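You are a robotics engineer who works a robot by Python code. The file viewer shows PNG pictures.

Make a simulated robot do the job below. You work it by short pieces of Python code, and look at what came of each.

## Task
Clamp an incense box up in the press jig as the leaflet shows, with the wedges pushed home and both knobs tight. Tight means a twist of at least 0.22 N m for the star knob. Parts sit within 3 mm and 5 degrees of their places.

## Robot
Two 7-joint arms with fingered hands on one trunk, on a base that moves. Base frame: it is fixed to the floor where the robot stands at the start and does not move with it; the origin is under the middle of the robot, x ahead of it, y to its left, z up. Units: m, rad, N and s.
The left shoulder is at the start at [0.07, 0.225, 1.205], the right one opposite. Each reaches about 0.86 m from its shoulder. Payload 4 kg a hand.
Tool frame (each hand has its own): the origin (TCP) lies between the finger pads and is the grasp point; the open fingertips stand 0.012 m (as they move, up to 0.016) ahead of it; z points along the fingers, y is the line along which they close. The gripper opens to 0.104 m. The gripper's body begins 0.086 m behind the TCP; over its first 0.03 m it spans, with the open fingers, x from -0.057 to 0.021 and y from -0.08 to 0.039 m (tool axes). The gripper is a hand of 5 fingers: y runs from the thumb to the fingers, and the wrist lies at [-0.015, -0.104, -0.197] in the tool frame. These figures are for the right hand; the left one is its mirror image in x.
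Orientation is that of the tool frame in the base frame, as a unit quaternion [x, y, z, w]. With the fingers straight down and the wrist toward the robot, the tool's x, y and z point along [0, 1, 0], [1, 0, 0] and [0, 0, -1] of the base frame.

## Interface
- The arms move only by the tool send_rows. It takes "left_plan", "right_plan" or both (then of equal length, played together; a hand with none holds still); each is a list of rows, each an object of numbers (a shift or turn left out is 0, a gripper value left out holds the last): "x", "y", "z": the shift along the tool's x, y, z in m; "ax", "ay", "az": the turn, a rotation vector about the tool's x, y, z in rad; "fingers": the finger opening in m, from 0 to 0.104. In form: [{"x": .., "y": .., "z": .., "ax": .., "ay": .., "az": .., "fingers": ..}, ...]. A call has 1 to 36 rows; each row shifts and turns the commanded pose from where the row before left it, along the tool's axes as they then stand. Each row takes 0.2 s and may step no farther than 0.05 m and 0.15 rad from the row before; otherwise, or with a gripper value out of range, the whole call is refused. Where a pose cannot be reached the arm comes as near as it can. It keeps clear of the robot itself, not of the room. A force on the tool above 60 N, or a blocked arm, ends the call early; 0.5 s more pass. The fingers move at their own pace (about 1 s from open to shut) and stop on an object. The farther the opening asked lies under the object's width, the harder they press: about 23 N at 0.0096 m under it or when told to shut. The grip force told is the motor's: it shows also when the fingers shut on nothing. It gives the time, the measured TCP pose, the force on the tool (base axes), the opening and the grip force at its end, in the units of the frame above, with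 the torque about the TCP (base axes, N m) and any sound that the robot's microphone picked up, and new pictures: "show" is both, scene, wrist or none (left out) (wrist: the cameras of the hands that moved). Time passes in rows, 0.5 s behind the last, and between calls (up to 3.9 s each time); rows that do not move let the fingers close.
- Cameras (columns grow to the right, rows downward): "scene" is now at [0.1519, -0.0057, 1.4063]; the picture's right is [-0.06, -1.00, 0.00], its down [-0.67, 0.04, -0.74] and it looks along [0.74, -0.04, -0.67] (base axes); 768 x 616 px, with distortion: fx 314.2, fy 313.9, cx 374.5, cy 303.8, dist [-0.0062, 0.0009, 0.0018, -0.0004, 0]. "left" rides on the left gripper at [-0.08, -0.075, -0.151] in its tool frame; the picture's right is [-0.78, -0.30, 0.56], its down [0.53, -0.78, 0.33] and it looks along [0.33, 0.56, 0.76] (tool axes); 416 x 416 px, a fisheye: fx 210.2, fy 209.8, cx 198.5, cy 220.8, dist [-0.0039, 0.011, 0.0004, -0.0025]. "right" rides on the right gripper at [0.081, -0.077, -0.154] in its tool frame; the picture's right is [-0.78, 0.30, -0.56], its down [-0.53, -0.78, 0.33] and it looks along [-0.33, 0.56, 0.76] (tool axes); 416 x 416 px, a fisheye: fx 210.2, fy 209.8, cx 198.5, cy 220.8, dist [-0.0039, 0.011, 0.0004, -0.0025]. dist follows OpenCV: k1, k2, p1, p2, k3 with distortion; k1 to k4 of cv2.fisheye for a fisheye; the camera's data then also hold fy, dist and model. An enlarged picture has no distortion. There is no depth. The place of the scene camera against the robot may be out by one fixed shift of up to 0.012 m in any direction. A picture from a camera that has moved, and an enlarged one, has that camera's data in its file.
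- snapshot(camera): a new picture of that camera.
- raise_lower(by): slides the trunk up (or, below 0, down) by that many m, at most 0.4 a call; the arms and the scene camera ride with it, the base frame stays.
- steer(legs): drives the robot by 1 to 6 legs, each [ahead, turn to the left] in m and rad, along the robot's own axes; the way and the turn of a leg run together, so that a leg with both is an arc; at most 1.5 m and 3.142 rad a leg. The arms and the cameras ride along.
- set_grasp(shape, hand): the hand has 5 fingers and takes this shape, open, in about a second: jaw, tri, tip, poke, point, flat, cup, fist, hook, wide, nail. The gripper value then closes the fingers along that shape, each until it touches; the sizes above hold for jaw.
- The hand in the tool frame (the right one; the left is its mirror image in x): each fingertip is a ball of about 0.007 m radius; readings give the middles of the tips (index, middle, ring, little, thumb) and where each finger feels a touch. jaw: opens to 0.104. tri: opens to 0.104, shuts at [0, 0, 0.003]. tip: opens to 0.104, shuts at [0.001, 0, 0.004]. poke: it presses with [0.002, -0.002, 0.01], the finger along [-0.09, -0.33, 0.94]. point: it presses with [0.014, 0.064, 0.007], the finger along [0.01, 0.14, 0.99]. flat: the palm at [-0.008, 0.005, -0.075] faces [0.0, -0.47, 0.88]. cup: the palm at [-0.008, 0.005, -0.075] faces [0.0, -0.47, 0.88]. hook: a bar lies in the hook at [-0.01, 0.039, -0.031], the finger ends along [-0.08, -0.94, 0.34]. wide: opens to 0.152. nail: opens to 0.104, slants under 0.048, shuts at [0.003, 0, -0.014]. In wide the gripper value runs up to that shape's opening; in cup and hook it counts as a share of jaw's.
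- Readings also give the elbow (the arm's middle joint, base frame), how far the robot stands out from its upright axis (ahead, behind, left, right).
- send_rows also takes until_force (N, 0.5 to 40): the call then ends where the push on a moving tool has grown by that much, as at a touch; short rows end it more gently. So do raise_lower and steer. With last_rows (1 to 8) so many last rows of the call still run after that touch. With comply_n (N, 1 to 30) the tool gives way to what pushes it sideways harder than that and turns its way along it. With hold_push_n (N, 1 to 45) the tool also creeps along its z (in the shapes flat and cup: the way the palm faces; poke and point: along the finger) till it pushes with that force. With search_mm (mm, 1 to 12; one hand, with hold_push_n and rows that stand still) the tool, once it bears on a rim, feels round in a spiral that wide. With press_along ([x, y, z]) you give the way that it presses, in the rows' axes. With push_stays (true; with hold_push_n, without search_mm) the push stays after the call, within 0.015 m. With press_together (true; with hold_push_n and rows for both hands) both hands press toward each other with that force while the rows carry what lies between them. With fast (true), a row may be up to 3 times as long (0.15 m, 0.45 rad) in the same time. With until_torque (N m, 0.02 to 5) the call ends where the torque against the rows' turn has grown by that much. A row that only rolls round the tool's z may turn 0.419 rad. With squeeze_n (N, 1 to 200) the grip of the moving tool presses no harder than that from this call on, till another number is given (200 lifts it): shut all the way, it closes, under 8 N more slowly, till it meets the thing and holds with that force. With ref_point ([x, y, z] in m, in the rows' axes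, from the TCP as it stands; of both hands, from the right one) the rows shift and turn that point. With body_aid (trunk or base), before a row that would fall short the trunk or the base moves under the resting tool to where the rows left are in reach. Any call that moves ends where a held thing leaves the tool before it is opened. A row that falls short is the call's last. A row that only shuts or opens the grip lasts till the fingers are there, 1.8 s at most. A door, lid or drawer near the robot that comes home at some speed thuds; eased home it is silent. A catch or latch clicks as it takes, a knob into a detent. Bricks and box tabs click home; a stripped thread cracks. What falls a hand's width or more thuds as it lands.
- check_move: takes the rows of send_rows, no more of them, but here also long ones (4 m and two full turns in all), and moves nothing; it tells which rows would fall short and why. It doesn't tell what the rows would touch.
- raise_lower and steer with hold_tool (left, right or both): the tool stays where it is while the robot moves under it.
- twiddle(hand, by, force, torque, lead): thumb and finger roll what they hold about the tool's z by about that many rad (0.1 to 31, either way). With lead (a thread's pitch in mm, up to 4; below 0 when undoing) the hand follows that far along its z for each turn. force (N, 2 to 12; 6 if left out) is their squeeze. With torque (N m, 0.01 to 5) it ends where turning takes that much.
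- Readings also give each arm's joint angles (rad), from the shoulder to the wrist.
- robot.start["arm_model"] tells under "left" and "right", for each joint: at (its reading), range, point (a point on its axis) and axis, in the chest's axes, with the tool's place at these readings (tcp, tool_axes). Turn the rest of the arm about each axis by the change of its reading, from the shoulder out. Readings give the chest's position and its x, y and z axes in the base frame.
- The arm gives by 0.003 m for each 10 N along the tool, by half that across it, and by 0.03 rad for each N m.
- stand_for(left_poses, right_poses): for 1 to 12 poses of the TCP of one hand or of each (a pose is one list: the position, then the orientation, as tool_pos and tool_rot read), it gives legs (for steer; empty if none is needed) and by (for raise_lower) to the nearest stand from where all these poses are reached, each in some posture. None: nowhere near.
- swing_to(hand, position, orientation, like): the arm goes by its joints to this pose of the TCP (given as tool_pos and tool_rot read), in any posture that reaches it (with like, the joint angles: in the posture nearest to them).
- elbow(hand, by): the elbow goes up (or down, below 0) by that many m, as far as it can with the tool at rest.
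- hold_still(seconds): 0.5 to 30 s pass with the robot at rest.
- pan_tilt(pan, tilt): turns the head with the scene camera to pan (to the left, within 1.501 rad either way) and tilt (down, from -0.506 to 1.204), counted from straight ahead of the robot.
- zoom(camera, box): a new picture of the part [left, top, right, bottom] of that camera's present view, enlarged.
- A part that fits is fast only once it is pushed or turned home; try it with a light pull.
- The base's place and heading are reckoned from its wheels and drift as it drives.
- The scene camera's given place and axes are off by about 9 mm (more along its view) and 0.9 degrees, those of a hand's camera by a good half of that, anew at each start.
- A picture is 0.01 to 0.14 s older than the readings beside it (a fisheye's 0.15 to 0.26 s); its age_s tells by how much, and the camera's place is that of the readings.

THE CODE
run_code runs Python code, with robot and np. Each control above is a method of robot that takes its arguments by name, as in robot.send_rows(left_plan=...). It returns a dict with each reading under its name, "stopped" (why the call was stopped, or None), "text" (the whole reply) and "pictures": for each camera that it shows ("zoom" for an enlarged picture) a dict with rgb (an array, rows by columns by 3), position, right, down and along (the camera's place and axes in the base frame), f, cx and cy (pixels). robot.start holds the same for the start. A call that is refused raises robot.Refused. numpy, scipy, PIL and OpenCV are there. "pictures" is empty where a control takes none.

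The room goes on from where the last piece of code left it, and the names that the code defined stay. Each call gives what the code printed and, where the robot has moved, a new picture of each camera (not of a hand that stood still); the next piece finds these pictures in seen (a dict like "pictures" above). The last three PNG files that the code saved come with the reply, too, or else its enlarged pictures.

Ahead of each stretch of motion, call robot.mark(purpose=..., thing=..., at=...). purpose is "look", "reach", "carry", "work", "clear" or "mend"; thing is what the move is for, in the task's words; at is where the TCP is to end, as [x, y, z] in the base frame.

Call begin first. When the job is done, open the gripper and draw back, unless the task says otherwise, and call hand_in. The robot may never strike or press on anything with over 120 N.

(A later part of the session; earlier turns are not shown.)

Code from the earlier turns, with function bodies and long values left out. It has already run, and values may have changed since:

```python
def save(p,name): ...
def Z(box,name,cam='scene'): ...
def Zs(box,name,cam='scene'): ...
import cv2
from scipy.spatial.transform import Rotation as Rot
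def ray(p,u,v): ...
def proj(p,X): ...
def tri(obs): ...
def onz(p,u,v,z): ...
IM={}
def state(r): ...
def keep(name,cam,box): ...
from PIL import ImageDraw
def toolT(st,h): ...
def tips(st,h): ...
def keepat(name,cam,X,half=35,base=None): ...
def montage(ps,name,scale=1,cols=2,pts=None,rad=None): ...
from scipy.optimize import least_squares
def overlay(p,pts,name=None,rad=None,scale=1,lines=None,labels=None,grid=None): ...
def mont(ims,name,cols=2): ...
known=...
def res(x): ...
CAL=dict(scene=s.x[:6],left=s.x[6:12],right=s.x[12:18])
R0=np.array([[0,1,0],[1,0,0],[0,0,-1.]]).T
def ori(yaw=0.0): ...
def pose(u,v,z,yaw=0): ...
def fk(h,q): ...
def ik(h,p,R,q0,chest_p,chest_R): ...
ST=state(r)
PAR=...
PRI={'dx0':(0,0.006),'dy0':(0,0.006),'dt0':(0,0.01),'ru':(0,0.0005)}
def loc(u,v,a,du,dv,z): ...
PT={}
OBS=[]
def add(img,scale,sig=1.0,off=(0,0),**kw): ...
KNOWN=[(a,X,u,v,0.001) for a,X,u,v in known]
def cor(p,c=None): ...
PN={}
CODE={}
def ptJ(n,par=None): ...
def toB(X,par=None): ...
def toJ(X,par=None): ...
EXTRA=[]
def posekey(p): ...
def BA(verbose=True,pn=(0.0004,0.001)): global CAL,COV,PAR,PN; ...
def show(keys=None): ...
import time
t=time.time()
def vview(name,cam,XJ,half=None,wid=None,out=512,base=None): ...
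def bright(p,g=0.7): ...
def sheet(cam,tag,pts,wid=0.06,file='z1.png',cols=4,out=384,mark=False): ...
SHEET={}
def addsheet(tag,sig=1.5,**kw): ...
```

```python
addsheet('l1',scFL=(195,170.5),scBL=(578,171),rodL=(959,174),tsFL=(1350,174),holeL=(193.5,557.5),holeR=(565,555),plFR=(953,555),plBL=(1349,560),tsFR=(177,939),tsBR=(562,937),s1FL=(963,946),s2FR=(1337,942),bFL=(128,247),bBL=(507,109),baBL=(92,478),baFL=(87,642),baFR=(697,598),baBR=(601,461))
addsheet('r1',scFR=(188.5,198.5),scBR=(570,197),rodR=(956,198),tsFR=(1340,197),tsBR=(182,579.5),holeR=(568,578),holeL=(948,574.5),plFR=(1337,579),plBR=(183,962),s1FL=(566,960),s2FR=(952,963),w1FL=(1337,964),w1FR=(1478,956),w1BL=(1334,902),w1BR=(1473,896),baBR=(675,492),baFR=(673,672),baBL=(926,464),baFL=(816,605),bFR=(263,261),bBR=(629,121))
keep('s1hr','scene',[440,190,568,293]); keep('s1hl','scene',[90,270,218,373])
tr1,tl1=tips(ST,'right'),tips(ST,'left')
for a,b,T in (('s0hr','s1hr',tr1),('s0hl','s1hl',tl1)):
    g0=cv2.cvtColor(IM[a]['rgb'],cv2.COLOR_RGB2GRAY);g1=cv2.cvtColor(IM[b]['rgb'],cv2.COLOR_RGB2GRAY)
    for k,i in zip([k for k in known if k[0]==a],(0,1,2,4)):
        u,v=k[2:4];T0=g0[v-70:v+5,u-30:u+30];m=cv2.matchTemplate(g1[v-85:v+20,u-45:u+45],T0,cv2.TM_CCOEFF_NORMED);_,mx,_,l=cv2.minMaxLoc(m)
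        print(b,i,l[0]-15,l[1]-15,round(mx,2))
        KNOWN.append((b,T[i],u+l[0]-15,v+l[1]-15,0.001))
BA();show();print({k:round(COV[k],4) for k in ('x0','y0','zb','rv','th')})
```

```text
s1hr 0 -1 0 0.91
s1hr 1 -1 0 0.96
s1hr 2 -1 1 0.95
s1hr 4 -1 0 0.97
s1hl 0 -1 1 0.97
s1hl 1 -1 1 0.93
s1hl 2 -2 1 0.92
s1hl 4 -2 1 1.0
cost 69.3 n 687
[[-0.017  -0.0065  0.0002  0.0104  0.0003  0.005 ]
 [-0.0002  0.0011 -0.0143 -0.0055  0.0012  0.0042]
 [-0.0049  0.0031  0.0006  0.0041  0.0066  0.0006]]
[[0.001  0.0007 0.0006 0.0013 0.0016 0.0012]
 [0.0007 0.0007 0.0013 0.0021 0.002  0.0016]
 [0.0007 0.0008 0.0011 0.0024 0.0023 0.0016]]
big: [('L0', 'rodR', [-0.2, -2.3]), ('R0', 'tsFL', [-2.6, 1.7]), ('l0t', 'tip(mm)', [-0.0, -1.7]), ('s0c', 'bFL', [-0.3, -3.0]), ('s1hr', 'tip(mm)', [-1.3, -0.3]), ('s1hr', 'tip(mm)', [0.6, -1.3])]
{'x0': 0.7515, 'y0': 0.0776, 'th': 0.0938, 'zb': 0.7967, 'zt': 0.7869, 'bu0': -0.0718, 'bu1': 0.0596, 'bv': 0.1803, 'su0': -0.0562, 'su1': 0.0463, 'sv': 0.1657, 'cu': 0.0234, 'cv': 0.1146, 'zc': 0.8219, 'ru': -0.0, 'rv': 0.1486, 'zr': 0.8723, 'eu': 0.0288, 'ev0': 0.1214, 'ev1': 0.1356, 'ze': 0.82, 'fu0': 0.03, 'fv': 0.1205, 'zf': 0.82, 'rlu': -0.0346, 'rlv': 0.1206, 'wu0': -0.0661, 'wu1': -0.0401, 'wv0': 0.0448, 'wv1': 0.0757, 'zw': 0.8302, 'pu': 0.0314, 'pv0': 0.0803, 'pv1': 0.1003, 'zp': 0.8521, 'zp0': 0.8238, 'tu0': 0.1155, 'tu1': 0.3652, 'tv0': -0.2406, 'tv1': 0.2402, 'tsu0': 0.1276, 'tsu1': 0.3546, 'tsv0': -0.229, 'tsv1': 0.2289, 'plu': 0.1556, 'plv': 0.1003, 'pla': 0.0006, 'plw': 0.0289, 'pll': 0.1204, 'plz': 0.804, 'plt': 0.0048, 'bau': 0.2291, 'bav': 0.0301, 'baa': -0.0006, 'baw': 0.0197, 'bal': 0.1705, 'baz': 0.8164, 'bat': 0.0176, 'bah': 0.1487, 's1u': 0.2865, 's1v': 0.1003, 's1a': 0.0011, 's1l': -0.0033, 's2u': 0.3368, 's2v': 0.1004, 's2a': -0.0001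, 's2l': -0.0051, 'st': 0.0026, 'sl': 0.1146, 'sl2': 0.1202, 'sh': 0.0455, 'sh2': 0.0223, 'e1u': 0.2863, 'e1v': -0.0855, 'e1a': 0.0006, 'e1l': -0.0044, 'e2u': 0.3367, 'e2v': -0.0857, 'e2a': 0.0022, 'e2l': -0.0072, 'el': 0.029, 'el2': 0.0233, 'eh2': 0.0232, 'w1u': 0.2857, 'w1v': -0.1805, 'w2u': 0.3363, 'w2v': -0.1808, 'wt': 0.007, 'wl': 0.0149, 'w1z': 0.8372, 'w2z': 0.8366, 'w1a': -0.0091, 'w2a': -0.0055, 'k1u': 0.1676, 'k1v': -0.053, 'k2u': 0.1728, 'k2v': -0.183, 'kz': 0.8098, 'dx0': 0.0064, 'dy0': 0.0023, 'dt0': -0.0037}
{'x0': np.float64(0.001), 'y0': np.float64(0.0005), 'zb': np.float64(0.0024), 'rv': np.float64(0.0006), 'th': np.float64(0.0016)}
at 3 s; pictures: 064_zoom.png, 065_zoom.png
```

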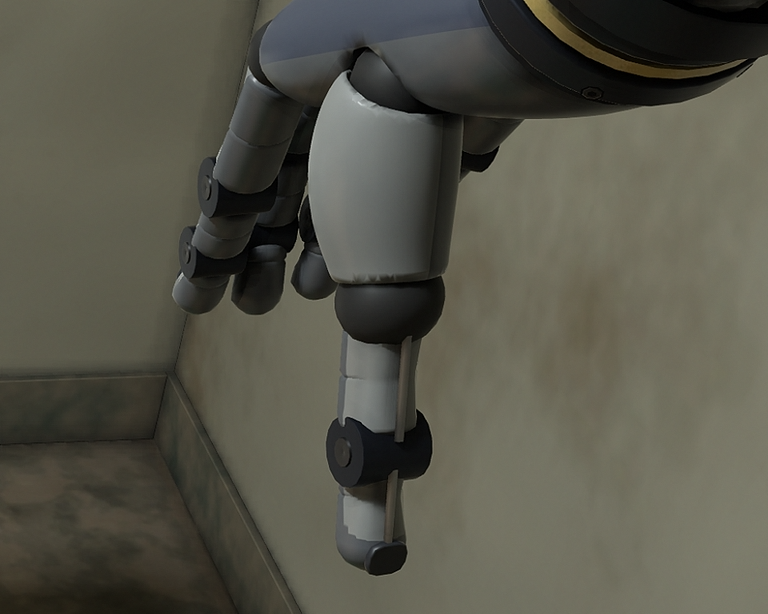

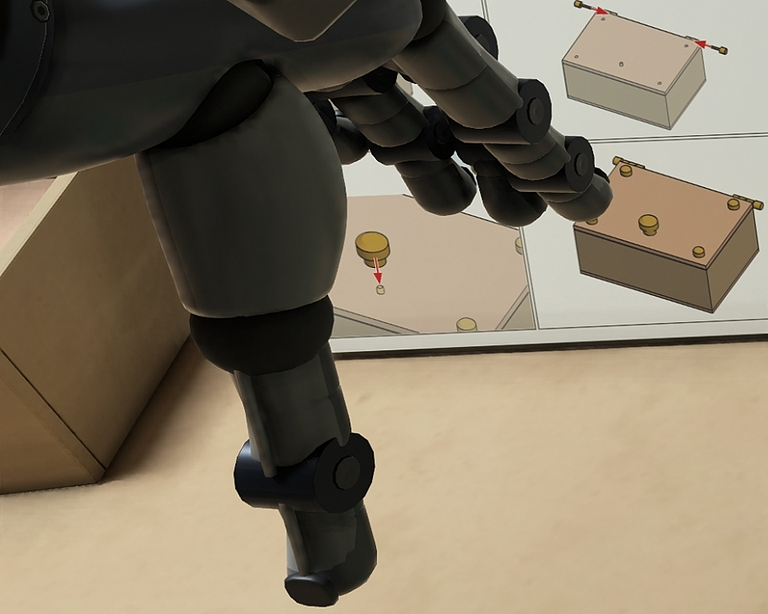

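```python
from scipy.spatial.transform import Slerp
from scipy.interpolate import PchipInterpolator
def ori(yaw=0.0,tilt=None):
    R=Rot.from_euler('z',yaw).as_matrix()@R0
    if tilt is not None: R=Rot.from_rotvec(tilt).as_matrix()@R
    return Rot.from_euler('z',PAR['th']).as_matrix()@R
CMD={h:toolT(ST,h) for h in ('left','right')};FING={'left':0.104,'right':0.104}
def rows_from(h,poses,fing=None,start=None):
    p,R=CMD[h] if start is None else start;rows=[]
    for i,(p1,R1) in enumerate(poses):
        d=R.T@(p1-p);w=Rot.from_matrix(R.T@R1).as_rotvec()
        row=dict(zip(('x','y','z','ax','ay','az'),[float(a) for a in np.r_[d,w]]))
        if fing is not None and fing[i] is not None: row['fingers']=float(fing[i])
        rows.append(row);p,R=p1,R1
    return rows
def path(h,wps,R1=None,f1=None,step=0.04,astep=0.12,n=None,rspan=(0,1),fspan=(0,0.8),ease=True):
    """smooth path through jig-frame waypoints"""
    p0,Ra=CMD[h];pts=np.array([p0]+[toB(w) for w in wps]);R1=Ra if R1 is None else R1
    J=toJ(pts);seg=np.linalg.norm(np.diff(J,axis=0),axis=1)+1e-6;s=np.r_[0,np.cumsum(seg)];L=s[-1]
    cur=PchipInterpolator(s/L,J);ang=Rot.from_matrix(Ra.T@R1).magnitude();sl=Slerp([0,1],Rot.from_matrix([Ra,R1]))
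    N=n or 1
    while True:
        t=np.arange(1,N+1)/N;e=0.35*t+0.65*(3*t*t-2*t**3) if ease else t
        P_=toB(cur(e));rr=np.clip((e-rspan[0])/(rspan[1]-rspan[0]),0,1)
        if n or (np.linalg.norm(np.diff(np.r_[[p0],P_],axis=0),axis=1).max()<=step and np.diff(np.r_[0,rr]).max()*ang<=astep): break
        N+=1
    poses=list(zip(P_,sl(rr).as_matrix()))
    fing=[None]*N
    if f1 is not None:
        ff=np.clip((t-fspan[0])/(fspan[1]-fspan[0]),0,1);fing=[FING[h]+(f1-FING[h])*a if a>0 else None for a in ff]
    return poses,fing
def rep(r,hs):
    print('t',r['time'],'stopped:',r['stopped'])
    for h in hs:
        p,R=toolT(r,h);Rj=Rot.from_euler('z',-PAR['th']).as_matrix()
        print(h,'J',toJ(p),'cmd',toJ(CMD[h][0]),'rotJ',Rot.from_matrix(Rj@R@R0.T).as_rotvec(),'err',Rot.from_matrix(Rj@R@CMD[h][1].T@Rj.T).as_rotvec())
        print('  F',Rj@np.array(r[h+'_contact_force']),'T',Rj@np.array(r[h+'_wrist_torque']),'open',r[h+'_opening'],'grip',r[h+'_gripper_force'],'q',r[h+'_joint angles'],'elbow',toJ(r[h+'_elbow']).round(2))
        print('  tips',r[h+'_fingertips'])
    std=('time','left_','right_','trunk travel','robot x','stands out','chest','head pan')
    for l in r['text'].split('\n'):
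        if not l.startswith(std) or 'touch' in l or 'feel' in l: print('  >',l)
LOG=[]
def send(plans,check=True,quiet=False,**kw):
    global ST
    N=max(len(v[0]) for v in plans.values());args={}
    for h,(poses,fing) in plans.items():
        poses=list(poses)+[poses[-1]]*(N-len(poses));fing=list(fing)+[None]*(N-len(fing));args[h+'_plan']=rows_from(h,poses,fing)
    if check:
        c=robot.check_move(**args)
        if check=='only' or 'short' in c['text'] and 'no row' not in c['text'].lower() and 'none' not in c['text'].lower():
            print('CHECK:',c['text']);return None
    r=robot.send_rows(**args,**kw);ST=state(r);LOG.append((args,kw,ST,r['text']))
    for h,(poses,fing) in plans.items():
        CMD[h]=poses[-1] if not (r['stopped'] or 'hold_push_n' in kw or 'comply_n' in kw) else toolT(r,h)
        fs=[a for a in fing if a is not None]
        if fs: FING[h]=fs[-1]
    if not quiet: rep(r,plans)
    return r
pl=path('left',[[0.2865,0.097,0.862]],ori(0),0.028)
send({'left':pl},check='only');print(len(pl[0]))
```

```text
CHECK: every row is in reach
left fingertips at the last pose, as now bent (base frame): [[1.086, 0.201, 0.859], [1.086, 0.218, 0.858], [1.085, 0.235, 0.862], [1.081, 0.249, 0.881], [0.969, 0.196, 0.86]]
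12
at 3 s; pictures: scene
```

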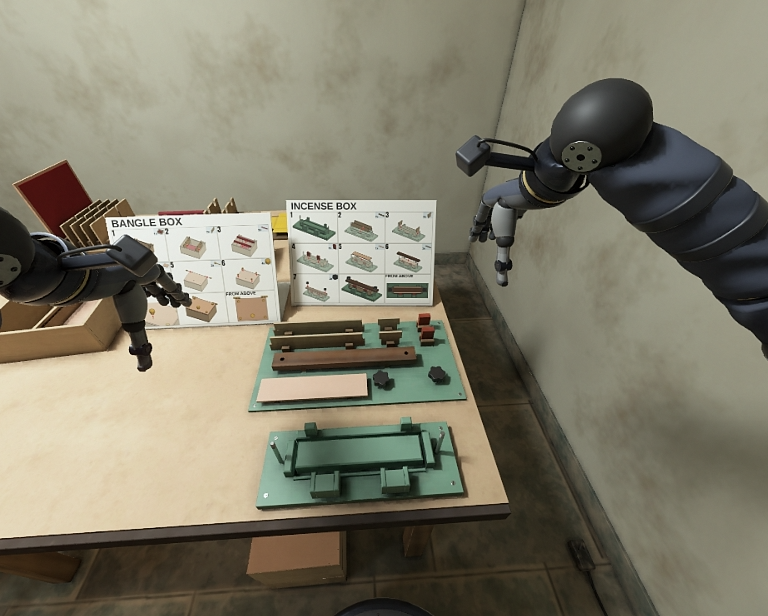

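```python
def send(plans,check=True,quiet=False,**kw):
    global ST
    N=max(len(v[0]) for v in plans.values());args={}
    for h,(poses,fing) in plans.items():
        poses=list(poses)+[poses[-1]]*(N-len(poses));fing=list(fing)+[None]*(N-len(fing));args[h+'_plan']=rows_from(h,poses,fing)
    if check:
        c=robot.check_move(**args)
        if check=='only' or 'every row is in reach' not in c['text']:
            print('CHECK:',c['text'])
            if check=='only': return None
            raise RuntimeError('not in reach')
    r=robot.send_rows(**args,**kw);ST=state(r);LOG.append((args,kw,ST,r['text']))
    for h,(poses,fing) in plans.items():
        CMD[h]=poses[-1] if not (r['stopped'] or 'hold_push_n' in kw or 'comply_n' in kw) else toolT(r,h)
        fs=[a for a in fing if a is not None]
        if fs: FING[h]=fs[-1]
    if not quiet: rep(r,plans)
    return r
def mark(p,t,J): robot.mark(purpose=p,thing=t,at=[float(a) for a in toB(J)])
mark('reach','first long side',[0.2865,0.097,0.829])
r=send({'left':path('left',[[0.25,0.12,0.93],[0.2865,0.097,0.865]],ori(0),0.028)})
```

```text
t 5.7 stopped: None
left J [0.287  0.0962 0.8641] cmd [0.2865 0.097  0.865 ] rotJ [0.0015 0.0013 0.001 ] err [0.0015 0.0013 0.001 ]
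  F [-0.137  -0.3889  0.9   ] T [-0.0227 -0.028   0.01  ] open 0.0274 grip 0.1 q [0.96, 0.307, -0.916, 1.199, 0.469, -1.197, 0.693] elbow [-0.07  0.28  1.03]
  tips [[-0.0069, 0.0209, 0.0039], [0.0115, 0.0212, 0.004], [0.0266, 0.0219, 0.0006], [0.0418, 0.0236, -0.0121], [0.0005, -0.0228, 0.0028]]
  > left joints allow a turn about the tool's z of: [1.222, -1.222]
at 6 s; pictures: scene, left
```

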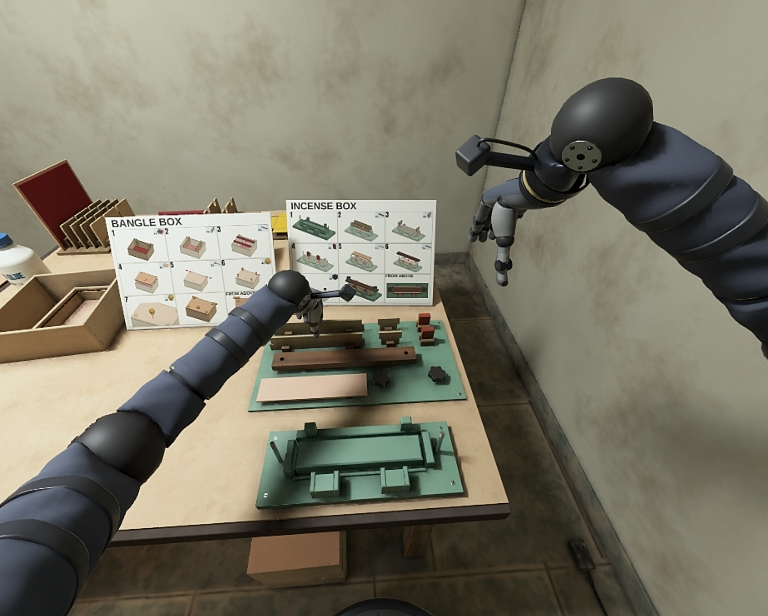

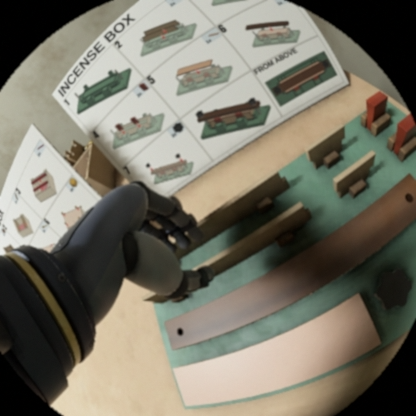

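```python
sheet('left','l2',['holeL','holeR','plFR','plBL','plBR','s1FR','s2FR','e1FL','e2FR','w2FL','baBL','plFL'],0.05,'z1.png')
tl=tips(ST,'left');c=toJ(tl[[0,4]].mean(0))
a=vview('l2f','left',c,wid=0.09,out=700);b=vview('r2f','right',c+[0,0,0.02],wid=0.14,out=700);d=vview('s2f','scene',c,wid=0.12,out=700)
mont([overlay(cor(bright(x)),tl,rad=0.007) for x in (a,b,d)],'z2.png',3)
```

```text
at 6 s; pictures: z1.png
```

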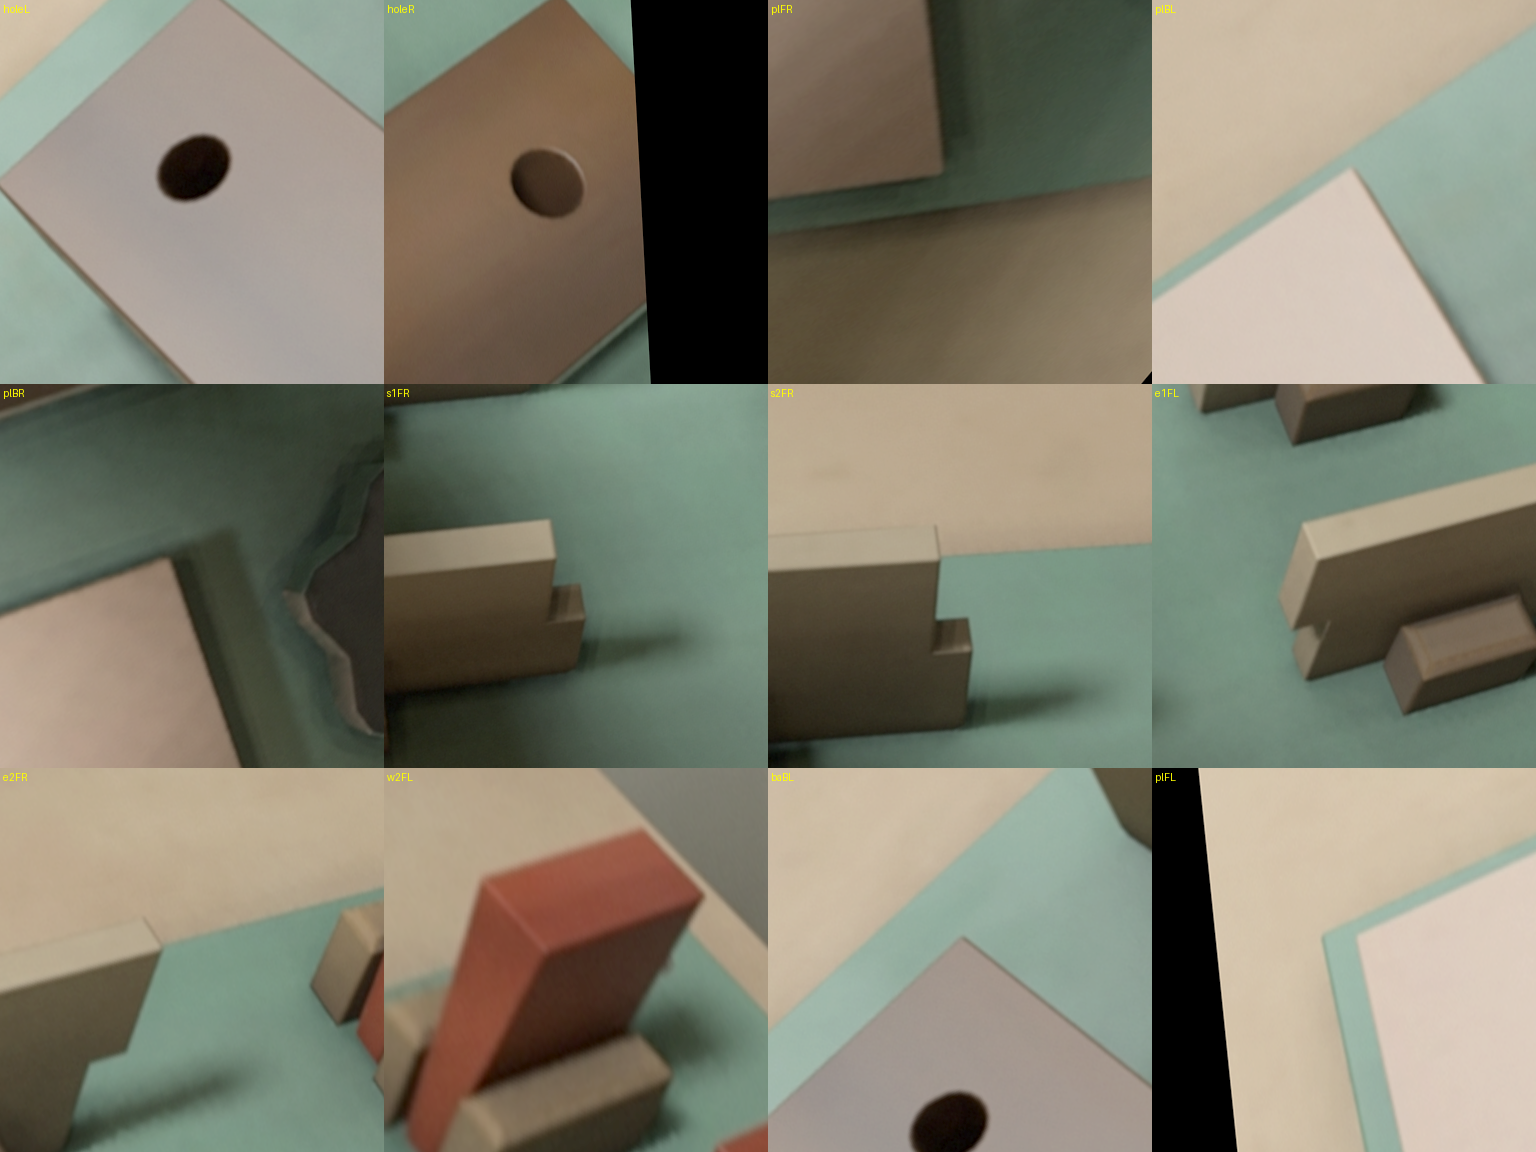

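View /workdir/runs/start0/z2.png

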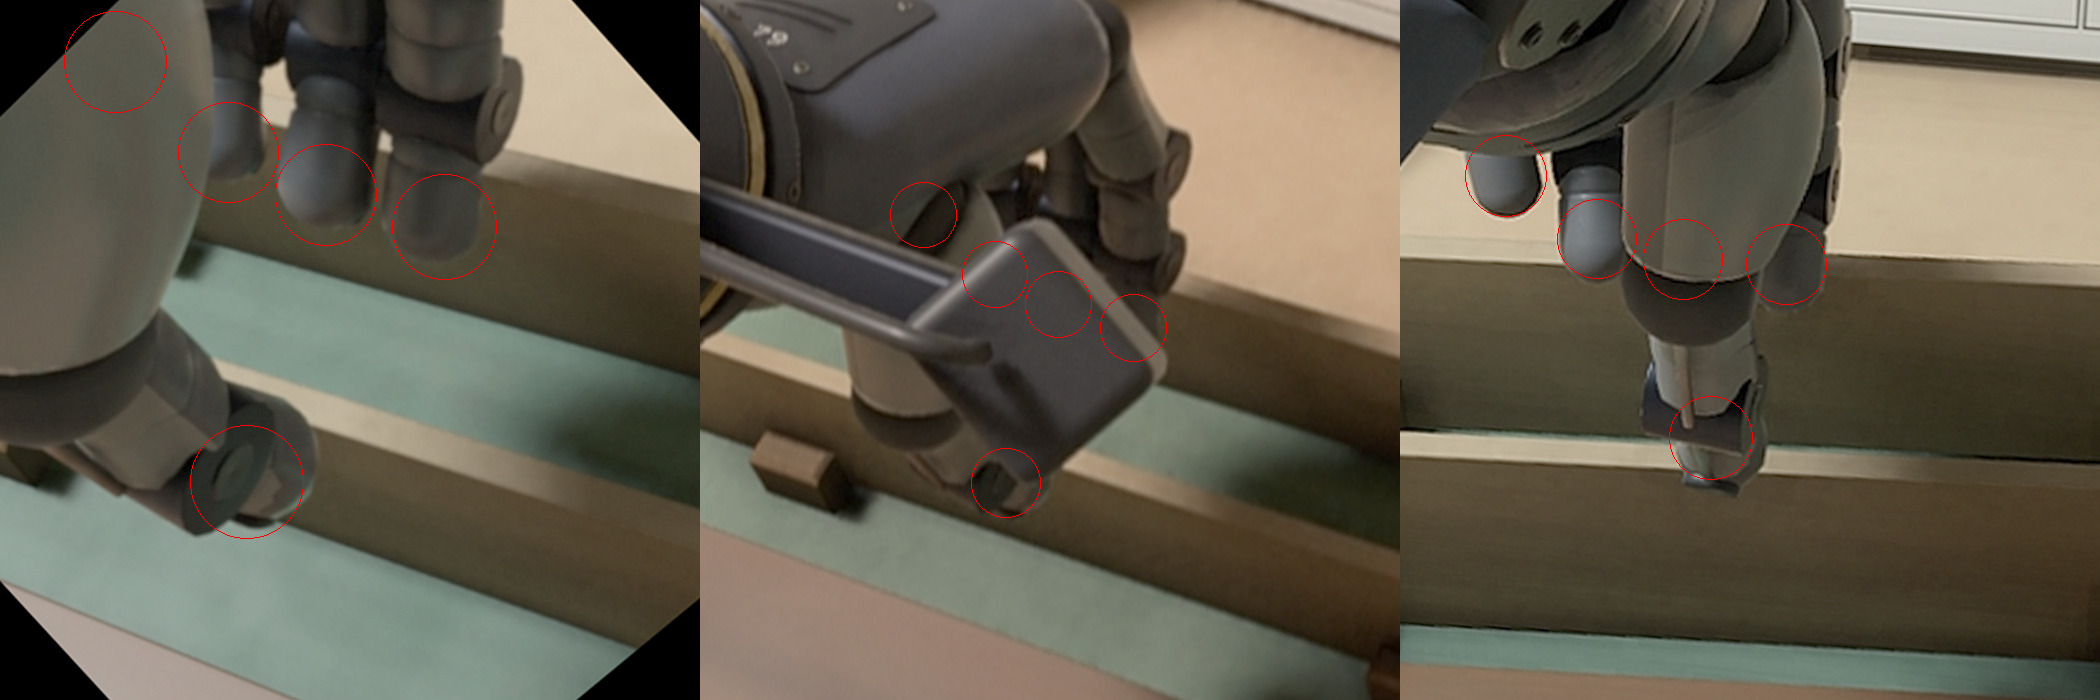

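```python
addsheet('l2',2.0,holeL=(194,168),holeR=(547.5,183),plFR=(943,174),plBL=(1353,169),plBR=(172,559),s1FR=(555,559),s1BR=(549,520),s1mR=(585,618),s2FR=(940,557),s2BR=(935,526),s2mR=(971,649),e1FL=(1318,561),e1BL=(1303,524),e2FR=(161,949),e2BR=(144,917),w2FL=(548,955),w2BL=(483,879),w2BR=(644,827),w2FR=(704,896),baBL=(962,937),plFL=(1356,935),tFL=(1322,936))
KNOWN+=[('l2f',tl[0],432,212,0.0008),('l2f',tl[1],327,180,0.0008),('l2f',tl[4],262,455,0.0015),('s2f',tl[3],104,178,0.0008),('s2f',tl[2],196,240,0.0008),('s2f',tl[0],385,270,0.0008)]
BA();show('x0 y0 th zb zt zc zr rv cu fu0 s1u s1v s1a s2u sh st');print({k:round(COV[k],4) for k in ('x0','y0','zb','rv','th')})
print(toJ(toolT(ST,'left')[0]));print({k:v for k,v in PN.items()})
```

```text
cost 92.6 n 755
[[-0.0159 -0.0065  0.0002  0.011  -0.0013  0.0039]
 [ 0.0014  0.0021 -0.0153 -0.0042 -0.0014  0.002 ]
 [-0.005   0.0035  0.0007  0.0068  0.0075 -0.0003]]
[[0.0009 0.0007 0.0006 0.0011 0.0014 0.0012]
 [0.0005 0.0005 0.001  0.0016 0.0016 0.0015]
 [0.0007 0.0008 0.0009 0.0023 0.0021 0.0016]]
big: [('R0', 'tsFL', [-2.5, 1.9]), ('l0f', 'tip(mm)', [-0.4, -1.3]), ('l0t', 'tip(mm)', [-1.4, -2.8]), ('l2f', 'tip(mm)', [1.5, 0.7]), ('l2f', 'tip(mm)', [-2.0, 1.8]), ('l2plFL', 'plFL', [0.5, 2.2]), ('l2w2FL', 'w2FL', [-1.5, -3.4]), ('l2w2FL', 'w2FR', [3.0, -0.7]), ('s0c', 'bFL', [-0.2, -3.0]), ('s0hl', 'tip(mm)', [-1.2, -1.0]), ('s1hl', 'tip(mm)', [1.3, -0.3]), ('s1hl', 'tip(mm)', [-0.7, -1.2])]
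{'x0': 0.752, 'y0': 0.0774, 'th': 0.0959, 'zb': 0.7958, 'zt': 0.7858, 'zc': 0.821, 'zr': 0.8717, 'rv': 0.1488, 'cu': 0.0233, 'fu0': 0.0302, 's1u': 0.2875, 's1v': 0.1006, 's1a': 0.0003, 's2u': 0.338, 'sh': 0.0457, 'st': 0.0027}
{'x0': np.float64(0.0008), 'y0': np.float64(0.0005), 'zb': np.float64(0.0013), 'rv': np.float64(0.0003), 'th': np.float64(0.0015)}
[0.2867 0.0959 0.8641]
{('left', np.float64(0.4017), np.float64(0.203), np.float64(1.247)): array([ 0.0001,  0.0001,  0.    ,  0.0002, -0.0003,  0.0005]), ('left', np.float64(0.7249), np.float64(0.2532), np.float64(1.2476)): array([ 0.    ,  0.0005, -0.    ,  0.0012,  0.0004,  0.0007]), ('left', np.float64(0.9615), np.float64(0.1128), np.float64(1.0161)): array([-0.0005, -0.0007, -0.0001, -0.0017,  0.0003, -0.001 ]), ('right', np.float64(0.4794), np.float64(-0.1049), np.float64(1.2997)): array([-0.    ,  0.0001,  0.    ,  0.0003,  0.0001,  0.0004]), ('right', np.float64(0.8303), np.float64(-0.0454), np.float64(1.2988)): array([ 0.0003, -0.    ,  0.0001, -0.0004, -0.0008, -0.0002]), ('scene', np.float64(0.1519), np.float64(-0.0057), np.float64(1.4063)): array([-0.0004,  0.    ,  0.0002, -0.    , -0.0002, -0.0004]), ('scene', np.float64(0.4942), np.float64(0.0217), np.float64(1.4064)): array([ 0.0003,  0.0001, -0.0002,  0.0002,  0.0004,  0.0006]), ('scene', np.float64(0.4951), np.float64(0.0215), np.float64(1.4057)): array([ 0.    , -0.0001,  0.    , -0.0002, -0.0002, -0.0002])}
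at 6 s; pictures: none, as the robot has not moved
```

```python
def still(h,n=1,f=None): return [CMD[h]]*n,[f]+[None]*(n-1)
def cat(*ps): return sum([list(p[0]) for p in ps],[]),sum([list(p[1]) for p in ps],[])
def hold_end(p,n=1,f=None): return list(p[0])+[p[0][-1]]*n,list(p[1])+[f]+[None]*(n-1)
p=path('left',[[0.288,0.0985,0.829]],ori(0),0.018,step=0.014)
r=send({'left':hold_end(p,1,0.0)},squeeze_n=12)
```

```text
t 8.1 stopped: None
left J [0.2882 0.0981 0.8276] cmd [0.288  0.0985 0.829 ] rotJ [ 0.      0.     -0.0012] err [ 0.      0.     -0.0012]
  F [-0.6968  0.0671  0.8   ] T [-0.0218 -0.018   0.    ] open 0.0 grip 12.2 q [0.923, 0.29, -0.925, 1.127, 0.443, -1.11, 0.688] elbow [-0.08  0.28  1.02]
  tips [[-0.0063, 0.0038, 0.0044], [0.0115, 0.0055, 0.0043], [0.0288, 0.0065, -0.0006], [0.0414, 0.0039, -0.0131], [-0.0004, -0.0099, 0.0035]]
  > left_touch: [[-0.0056, 0.0001, 0.0041], [0.0111, 0.0005, 0.0039], [0.0272, 0.0005, 0.0002], -, [-0.0003, -0.0059, 0.0033]]
  > left joints allow a turn about the tool's z of: [1.222, -1.222]
at 8 s; pictures: scene, left
```

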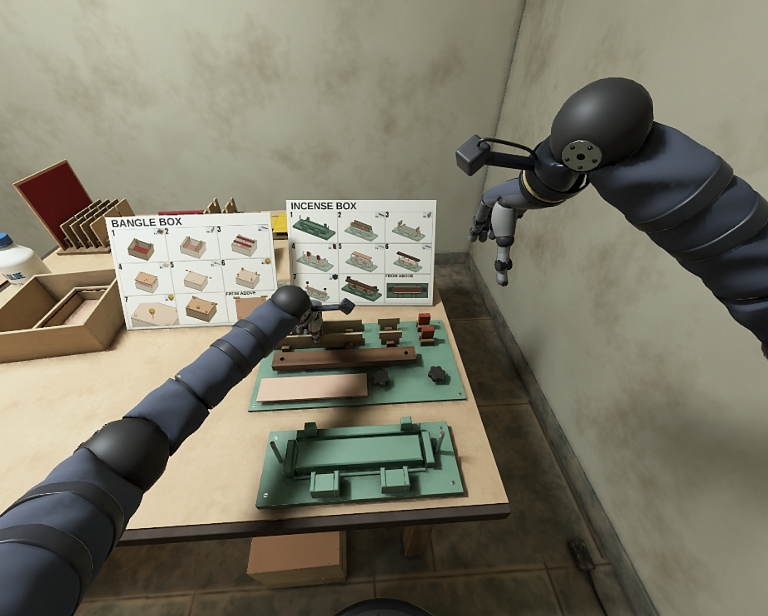

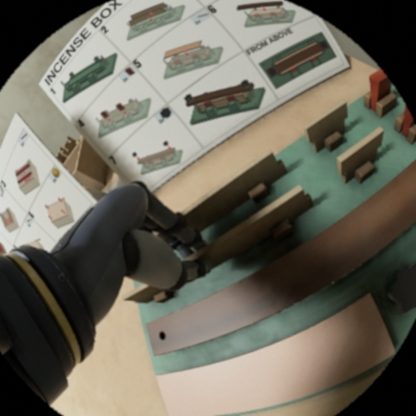

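```python
sheet('left','l3',['holeL','s1FR','s1mL','s2FR','e1FL','plBR','plBL','w2FL'],0.05,'z1.png',mark=True)
a=vview('s3a','scene',ptJ('s1FL'),wid=0.1,out=600);b=vview('s3b','scene',ptJ('s1FR'),wid=0.1,out=600)
pts=toB([ptJ(n+s) for n in ('s1F','s1B','s1m','s1b','s2F') for s in 'LR'])
mont([overlay(cor(bright(x)),pts) for x in (a,b)],'z2.png',2)
```

```text
at 8 s; pictures: z1.png, z2.png
```

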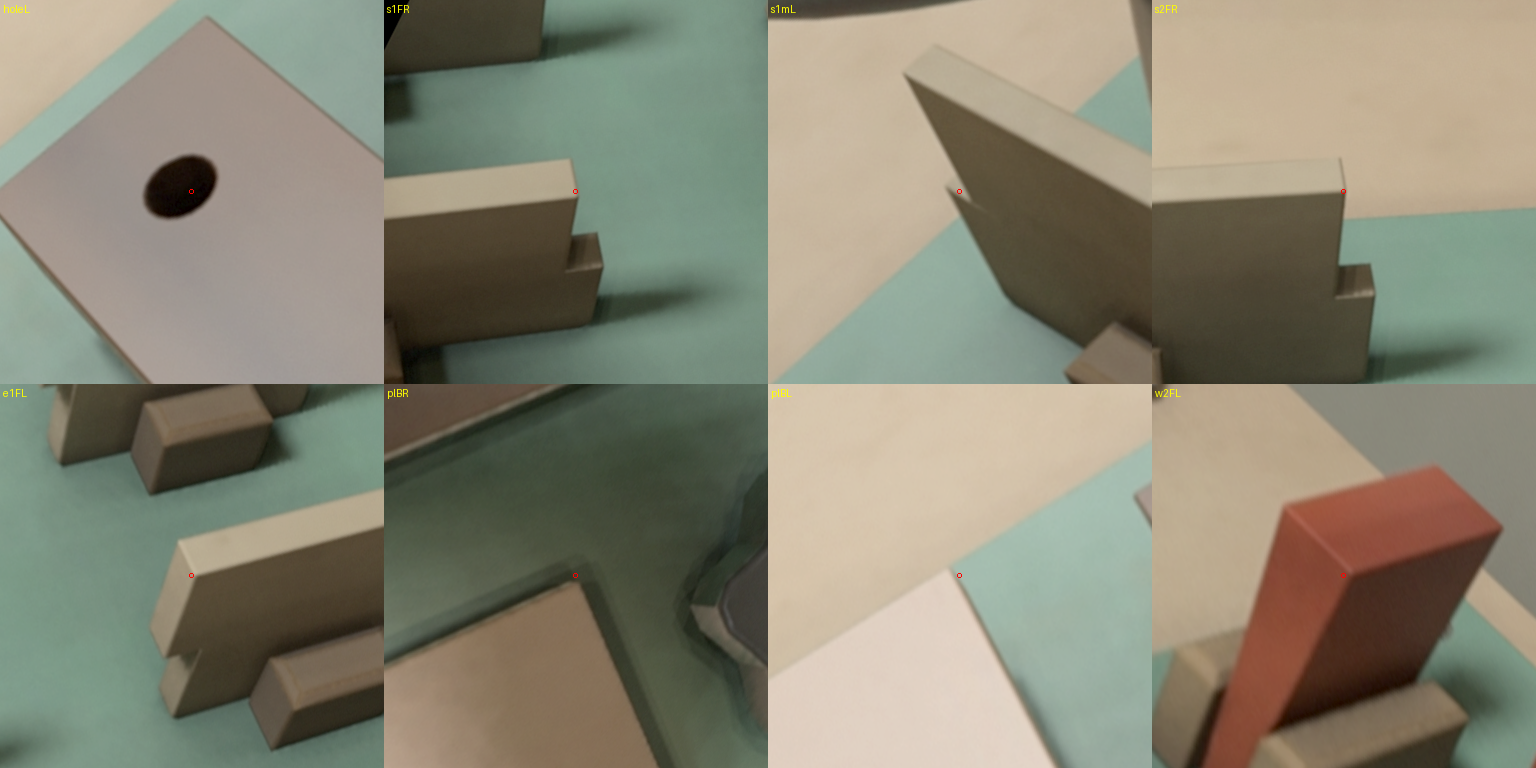

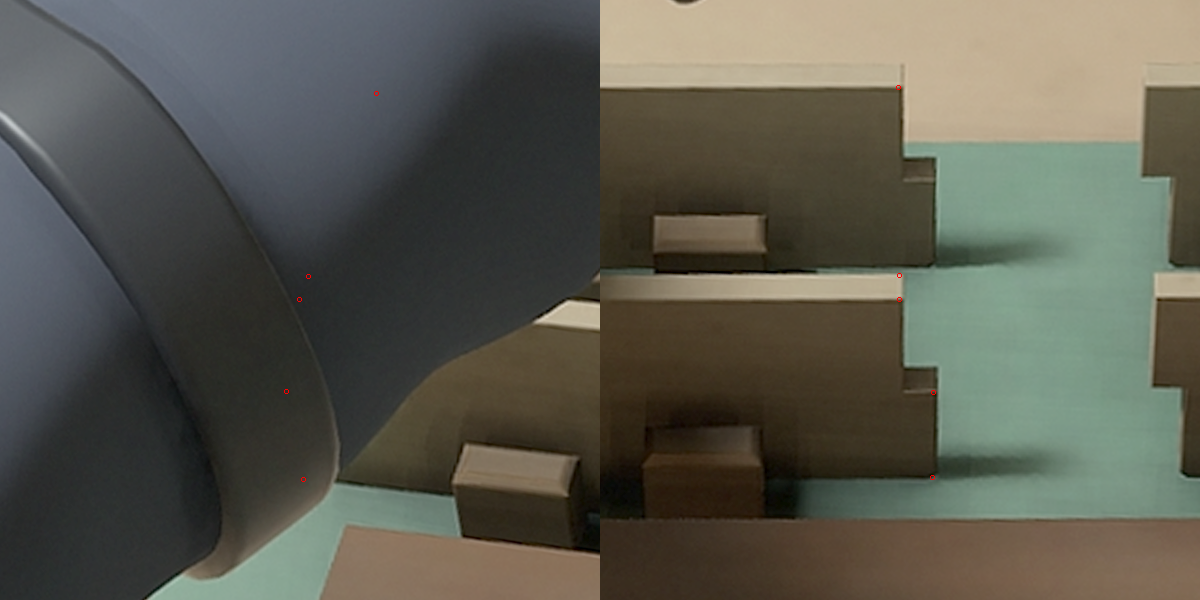

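```python
addsheet('l3',2.0,holeL=(180.5,186.5),s1FR=(578,197),s1BR=(570,159),s1mR=(603,266),s1FL=(903,74),s1BL=(936,46),s2FR=(1345,191),s2BR=(1340,158),s2mR=(1375,293),e1FL=(198,577),e1BL=(179,541),plBR=(578,581),plBL=(947,569),w2FL=(1351,576),w2BL=(1284,506),w2BR=(1437,465),w2FR=(1503,528),baBL=(207,16))
p_,R_=toolT(ST,'left');Xt=p_+R_@np.array([0.003,-0.0027,0.004])
EXTRA.append(lambda par,X=Xt:(toJ(X,par)[0]-par['s1u'])/0.0007)
BA();show('x0 y0 th zb zt zc zr rv cu fu0 s1u s1v s1a s2u sh st');print(toJ(p_))
GR={'s1':toolT(ST,'left')}
mark('carry','first long side',[0.029,-0.002,0.838])
c=toJ(CMD['left'][0])
r=send({'left':path('left',[c+[0,0,0.035]],step=0.012)})
```

```text
cost 102.6 n 798
[[-0.0159 -0.0066  0.0003  0.0108 -0.0013  0.0039]
 [ 0.0013  0.002  -0.0159 -0.0046 -0.0004  0.0018]
 [-0.0049  0.0034  0.0002  0.0061  0.0066 -0.0007]]
[[0.0009 0.0007 0.0006 0.0011 0.0014 0.0012]
 [0.0005 0.0005 0.0007 0.0015 0.0014 0.0013]
 [0.0007 0.0007 0.0009 0.0022 0.002  0.0015]]
big: [('R0', 'tsFL', [-2.5, 1.8]), ('l0f', 'tip(mm)', [-0.5, -1.4]), ('l0t', 'tip(mm)', [-1.6, -3.1]), ('l2e2FR', 'e2FR', [2.4, -1.0]), ('l2f', 'tip(mm)', [1.5, 0.6]), ('l2f', 'tip(mm)', [-2.0, 1.6]), ('l2plBR', 'plBR', [-2.7, 0.7]), ('l2w2FL', 'w2FL', [-1.3, -3.4]), ('l2w2FL', 'w2FR', [3.2, -0.9]), ('s0c', 'bFL', [-0.3, -3.0]), ('s0hl', 'tip(mm)', [-1.2, -1.0]), ('s1hl', 'tip(mm)', [1.2, -0.2])]
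{'x0': 0.7514, 'y0': 0.0773, 'th': 0.0959, 'zb': 0.7976, 'zt': 0.7877, 'zc': 0.8228, 'zr': 0.8732, 'rv': 0.1484, 'cu': 0.0233, 'fu0': 0.0301, 's1u': 0.2864, 's1v': 0.1003, 's1a': 0.0003, 's2u': 0.3368, 'sh': 0.0456, 'st': 0.0027}
[0.2889 0.0981 0.8276]
t 9.2 stopped: None
left J [0.289  0.0985 0.8638] cmd [0.2887 0.0986 0.864 ] rotJ [ 0.      0.     -0.0012] err [ 0.      0.     -0.0012]
  F [-0.3465 -0.469  -0.2   ] T [ 0.0318  0.017  -0.01  ] open 0.0 grip 12.0 q [0.958, 0.305, -0.902, 1.189, 0.466, -1.19, 0.679] elbow [-0.08  0.29  1.03]
  tips [[-0.0059, 0.0066, 0.0044], [0.0099, 0.0062, 0.0028], [0.027, 0.0039, 0.0002], [0.0422, 0.0016, -0.0119], [-0.0011, -0.009, 0.0024]]
  > left_touch: [[-0.0065, 0.0018, 0.0044], [0.01, 0.0008, 0.0033], [0.027, -0.001, -0.0005], -, [0.0, -0.0042, 0.0034]]
  > left joints allow a turn about the tool's z of: [1.222, -1.222]
at 9 s; pictures: scene, left
```

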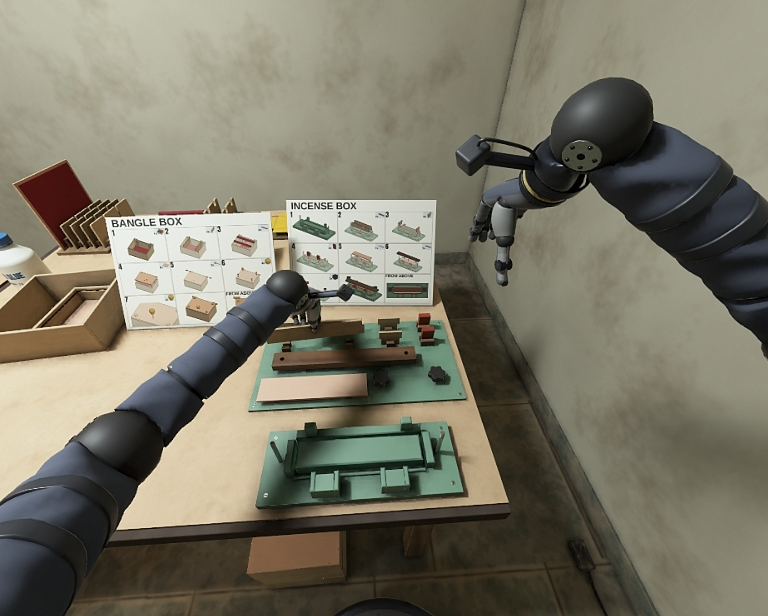

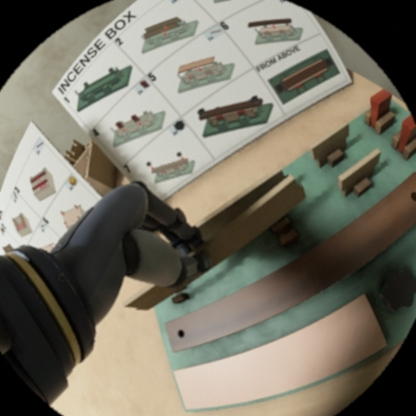

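```python
def partpts(kind):
    P_=PAR;d={}
    for s,g in (('L',1),('R',-1)):
        if kind=='side':
            t=P_['st'];d.update({'F'+s:(-t,g*P_['sl'],P_['sh']),'B'+s:(t,g*P_['sl'],P_['sh']),'m'+s:(-t,g*P_['sl2'],P_['sh2']),'n'+s:(t,g*P_['sl2'],P_['sh2']),'i'+s:(-t,g*P_['sl'],P_['sh2']),'b'+s:(-t,g*P_['sl2'],0),'c'+s:(t,g*P_['sl2'],0)})
        if kind=='end':
            t=P_['st'];d.update({'F'+s:(-t,g*P_['el'],P_['sh']),'B'+s:(t,g*P_['el'],P_['sh']),'m'+s:(-t,g*P_['el'],P_['eh2']),'n'+s:(t,g*P_['el'],P_['eh2']),'i'+s:(-t,g*P_['el2'],P_['eh2']),'b'+s:(-t,g*P_['el2'],0),'c'+s:(t,g*P_['el2'],0)})
        if kind=='plate':
            d.update({'F'+s:(-P_['plw'],g*P_['pll'],P_['plt']),'B'+s:(P_['plw'],g*P_['pll'],P_['plt']),'b'+s:(-P_['plw'],g*P_['pll'],0),'c'+s:(P_['plw'],g*P_['pll'],0)})
        if kind=='bar':
            d.update({'F'+s:(-P_['baw'],g*P_['bal'],P_['bat']),'B'+s:(P_['baw'],g*P_['bal'],P_['bat']),'b'+s:(-P_['baw'],g*P_['bal'],0),'c'+s:(P_['baw'],g*P_['bal'],0),'h'+s:(0,g*P_['bah'],P_['bat'])})
    return {k:np.array(v) for k,v in d.items()}
def RJ(): return Rot.from_euler('z',PAR['th']).as_matrix()
def toolJ(st,h):
    p,R=toolT(st,h);return toJ(p),RJ().T@R
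def inhand(h,pJ,RJ_,st=None):
    p,R=toolJ(st or ST,h);return R.T@(pJ-p),R.T@RJ_
def partJ(h,H,st=None):
    p,R=toolJ(st or ST,h);return p+R@H[0],R@H[1]
def ptsB(kind,pose): return toB(np.array([pose[0]+pose[1]@v for v in partpts(kind).values()]))
def fitpart(kind,pose0,obs,sig=(0.01,0.1)):
    L=partpts(kind) if isinstance(kind,str) else kind;cs={a:cor(IM[a]) for a,_,_,_ in obs}
    def f(x):
        R=Rot.from_rotvec(x[3:]).as_matrix()@pose0[1];p=pose0[0]+x[:3];r=[]
        for a,n,u,v in obs:
            X=toB(p+R@L[n]);c=cs[a];dep=(X-c['position'])@c['along']
            r+=list((proj(c,X)[0]-[u,v])*dep/c['f']/(0.0003 if IM[a]['cam']==FITCAM else 0.001))
        return np.r_[r,x[:3]/sig[0],x[3:]/sig[1]]
    s=least_squares(f,np.zeros(6),x_scale=0.001);x=s.x
    R=Rot.from_rotvec(x[3:]).as_matrix()@pose0[1];p=pose0[0]+x[:3]
    print('part',p,'rot',Rot.from_matrix(R).as_rotvec(),'shift',x,'sd',np.sqrt(np.diag(np.linalg.inv(s.jac.T@s.jac))));print(' res',s.fun[:-6].round(1))
    return p,R
FITCAM='left'
def views(spec,file='z1.png',cols=3,out=512,pts=None,g=0.7):
    ims=[];bases={}
    for name,cam,X,wid in spec:
        if cam not in bases: bases[cam]=dict(robot.snapshot(camera=cam)['pictures'][cam],cam=cam)
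        p=vview(name,cam,np.array(X,float),wid=wid,out=out,base=bases[cam]);im=overlay(cor(bright(p,g)),pts);ImageDraw.Draw(im).text((3,3),name,fill=(255,255,0));ims.append(im)
    mont(ims,file,cols);global LASTV;LASTV=([s[0] for s in spec],cols,out)
def vobs(lst,V=None):
    names,cols,out=V or LASTV;o=[]
    for n,u,v in lst:
        i=int(v//out)*cols+int(u//out);o.append((names[i],n,u-(i%cols)*out,v-(i//cols)*out))
    return o
def vadd(sig=2.0,V=None,**kw):
    for a,n,u,v in vobs([(n,u,v) for n,(u,v) in kw.items()],V): add(a,1,sig,**{n:(u,v)})
p_,R_=GR['s1'];H=(R_.T@(toB([PAR['s1u'],PAR['s1v'],PAR['zt']])-p_),R_.T@RJ());print(H)
pose=partJ('left',H);e=lambda v,z=0.022:pose[0]+pose[1]@np.array([0,v,z])
views([('a4L','left',e(.118),.07),('a4R','left',e(-.118),.07),('b4R','scene',e(-.118),.07),('b4L','scene',e(.118),.07),('c4L','right',e(.118),.07),('c4R','right',e(-.118),.07)],pts=ptsB('side',pose))
```

```text
(array([ 0.0022, -0.0025,  0.0399]), array([[ 0.0012,  1.    ,  0.    ],
       [ 1.    , -0.0012,  0.    ],
       [ 0.    ,  0.    , -1.    ]]))
at 9 s; pictures: z1.png
```

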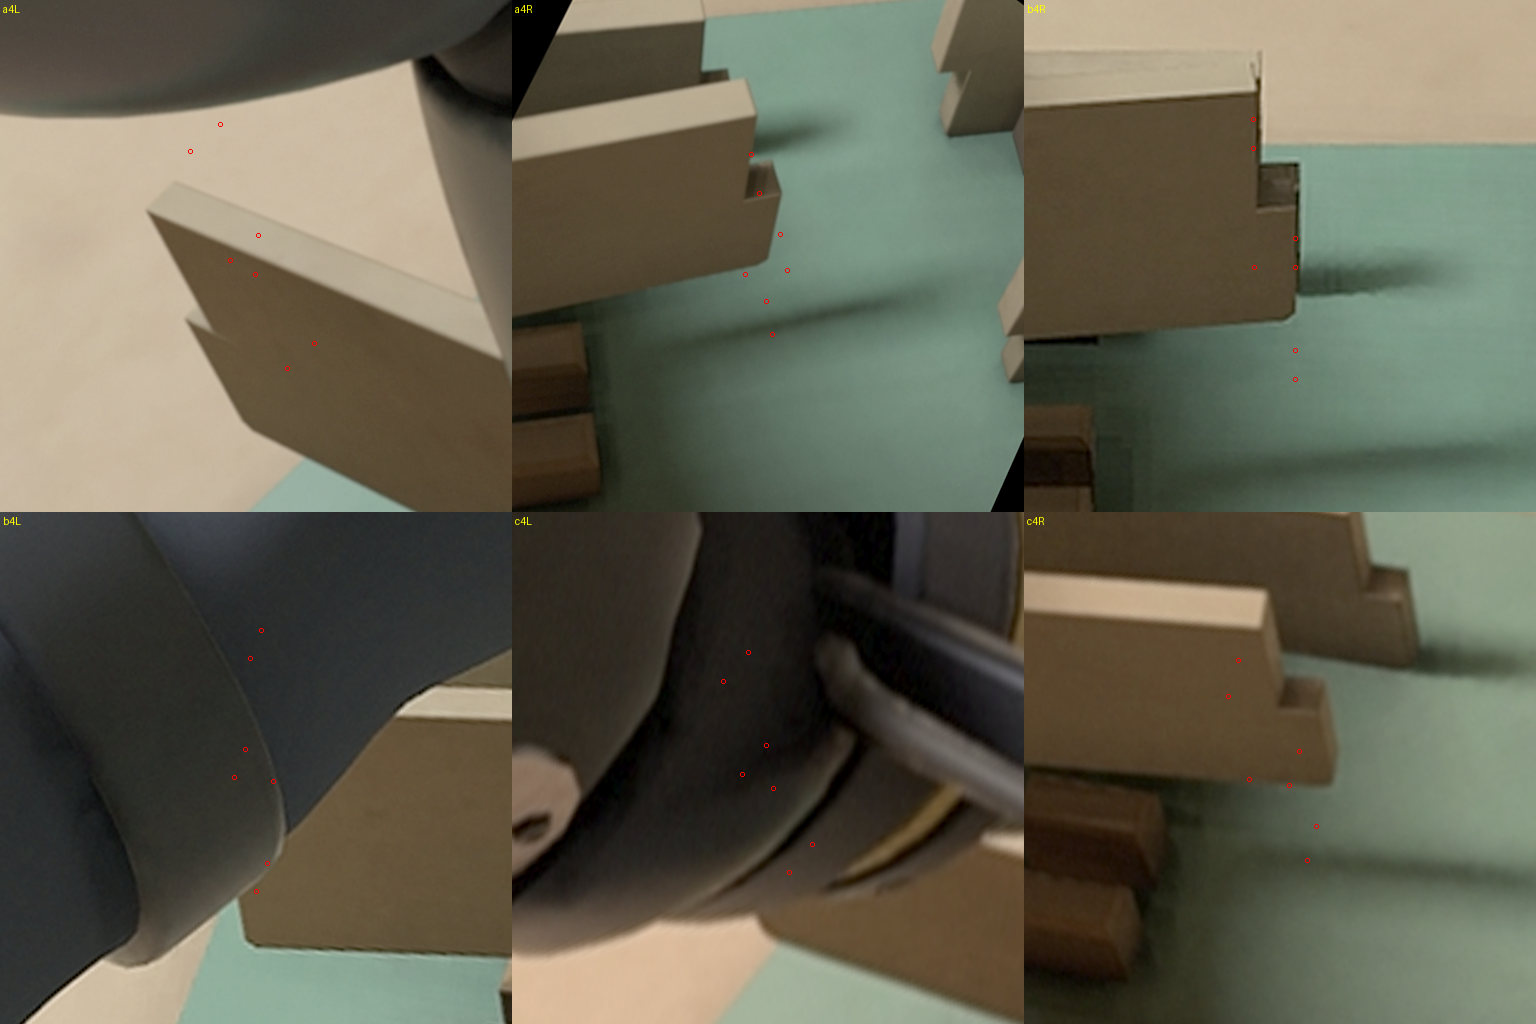

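```python
o=vobs([('FL',146,210),('BL',175,182),('mL',186,320),('bL',246,428),('FR',756,114),('BR',745,78),('mR',781,192),('nR',773,160),('bR',768,261),('FR',1256,92),('mR',1297,206),('bR',1296,320),('bL',248,945),('FR',1261,629),('BR',1266,590),('mR',1322,709),('bR',1333,786)])
pose=fitpart('side',pose,o);H=inhand('left',*pose);print(H)
```

```text
part [0.2873 0.099  0.8233] rot [ 0.0005 -0.0018  0.0952] shift [ 0.0008 -0.0017 -0.0006  0.0005 -0.0018  0.0952] sd [0.0003 0.0001 0.0003 0.0038 0.006  0.0022]
 res [-0.4  0.2 -0.4 -0.   0.1  0.   0.5 -0.6 -0.4 -0.1 -0.5 -0.3  0.3  0.3 -0.7 -0.3  0.1  0.6  1.1 -0.2  1.2  0.1  1.3 -0.3  0.7  0.9  0.  -0.5  0.2
 -0.  -0.   0.5  0.8  0.4]
(array([ 0.0005, -0.0017,  0.0405]), array([[ 0.0963,  0.9954, -0.0006],
       [ 0.9954, -0.0963, -0.0018],
       [-0.0018, -0.0004, -1.    ]]))
at 9 s; pictures: none, as the robot has not moved
```

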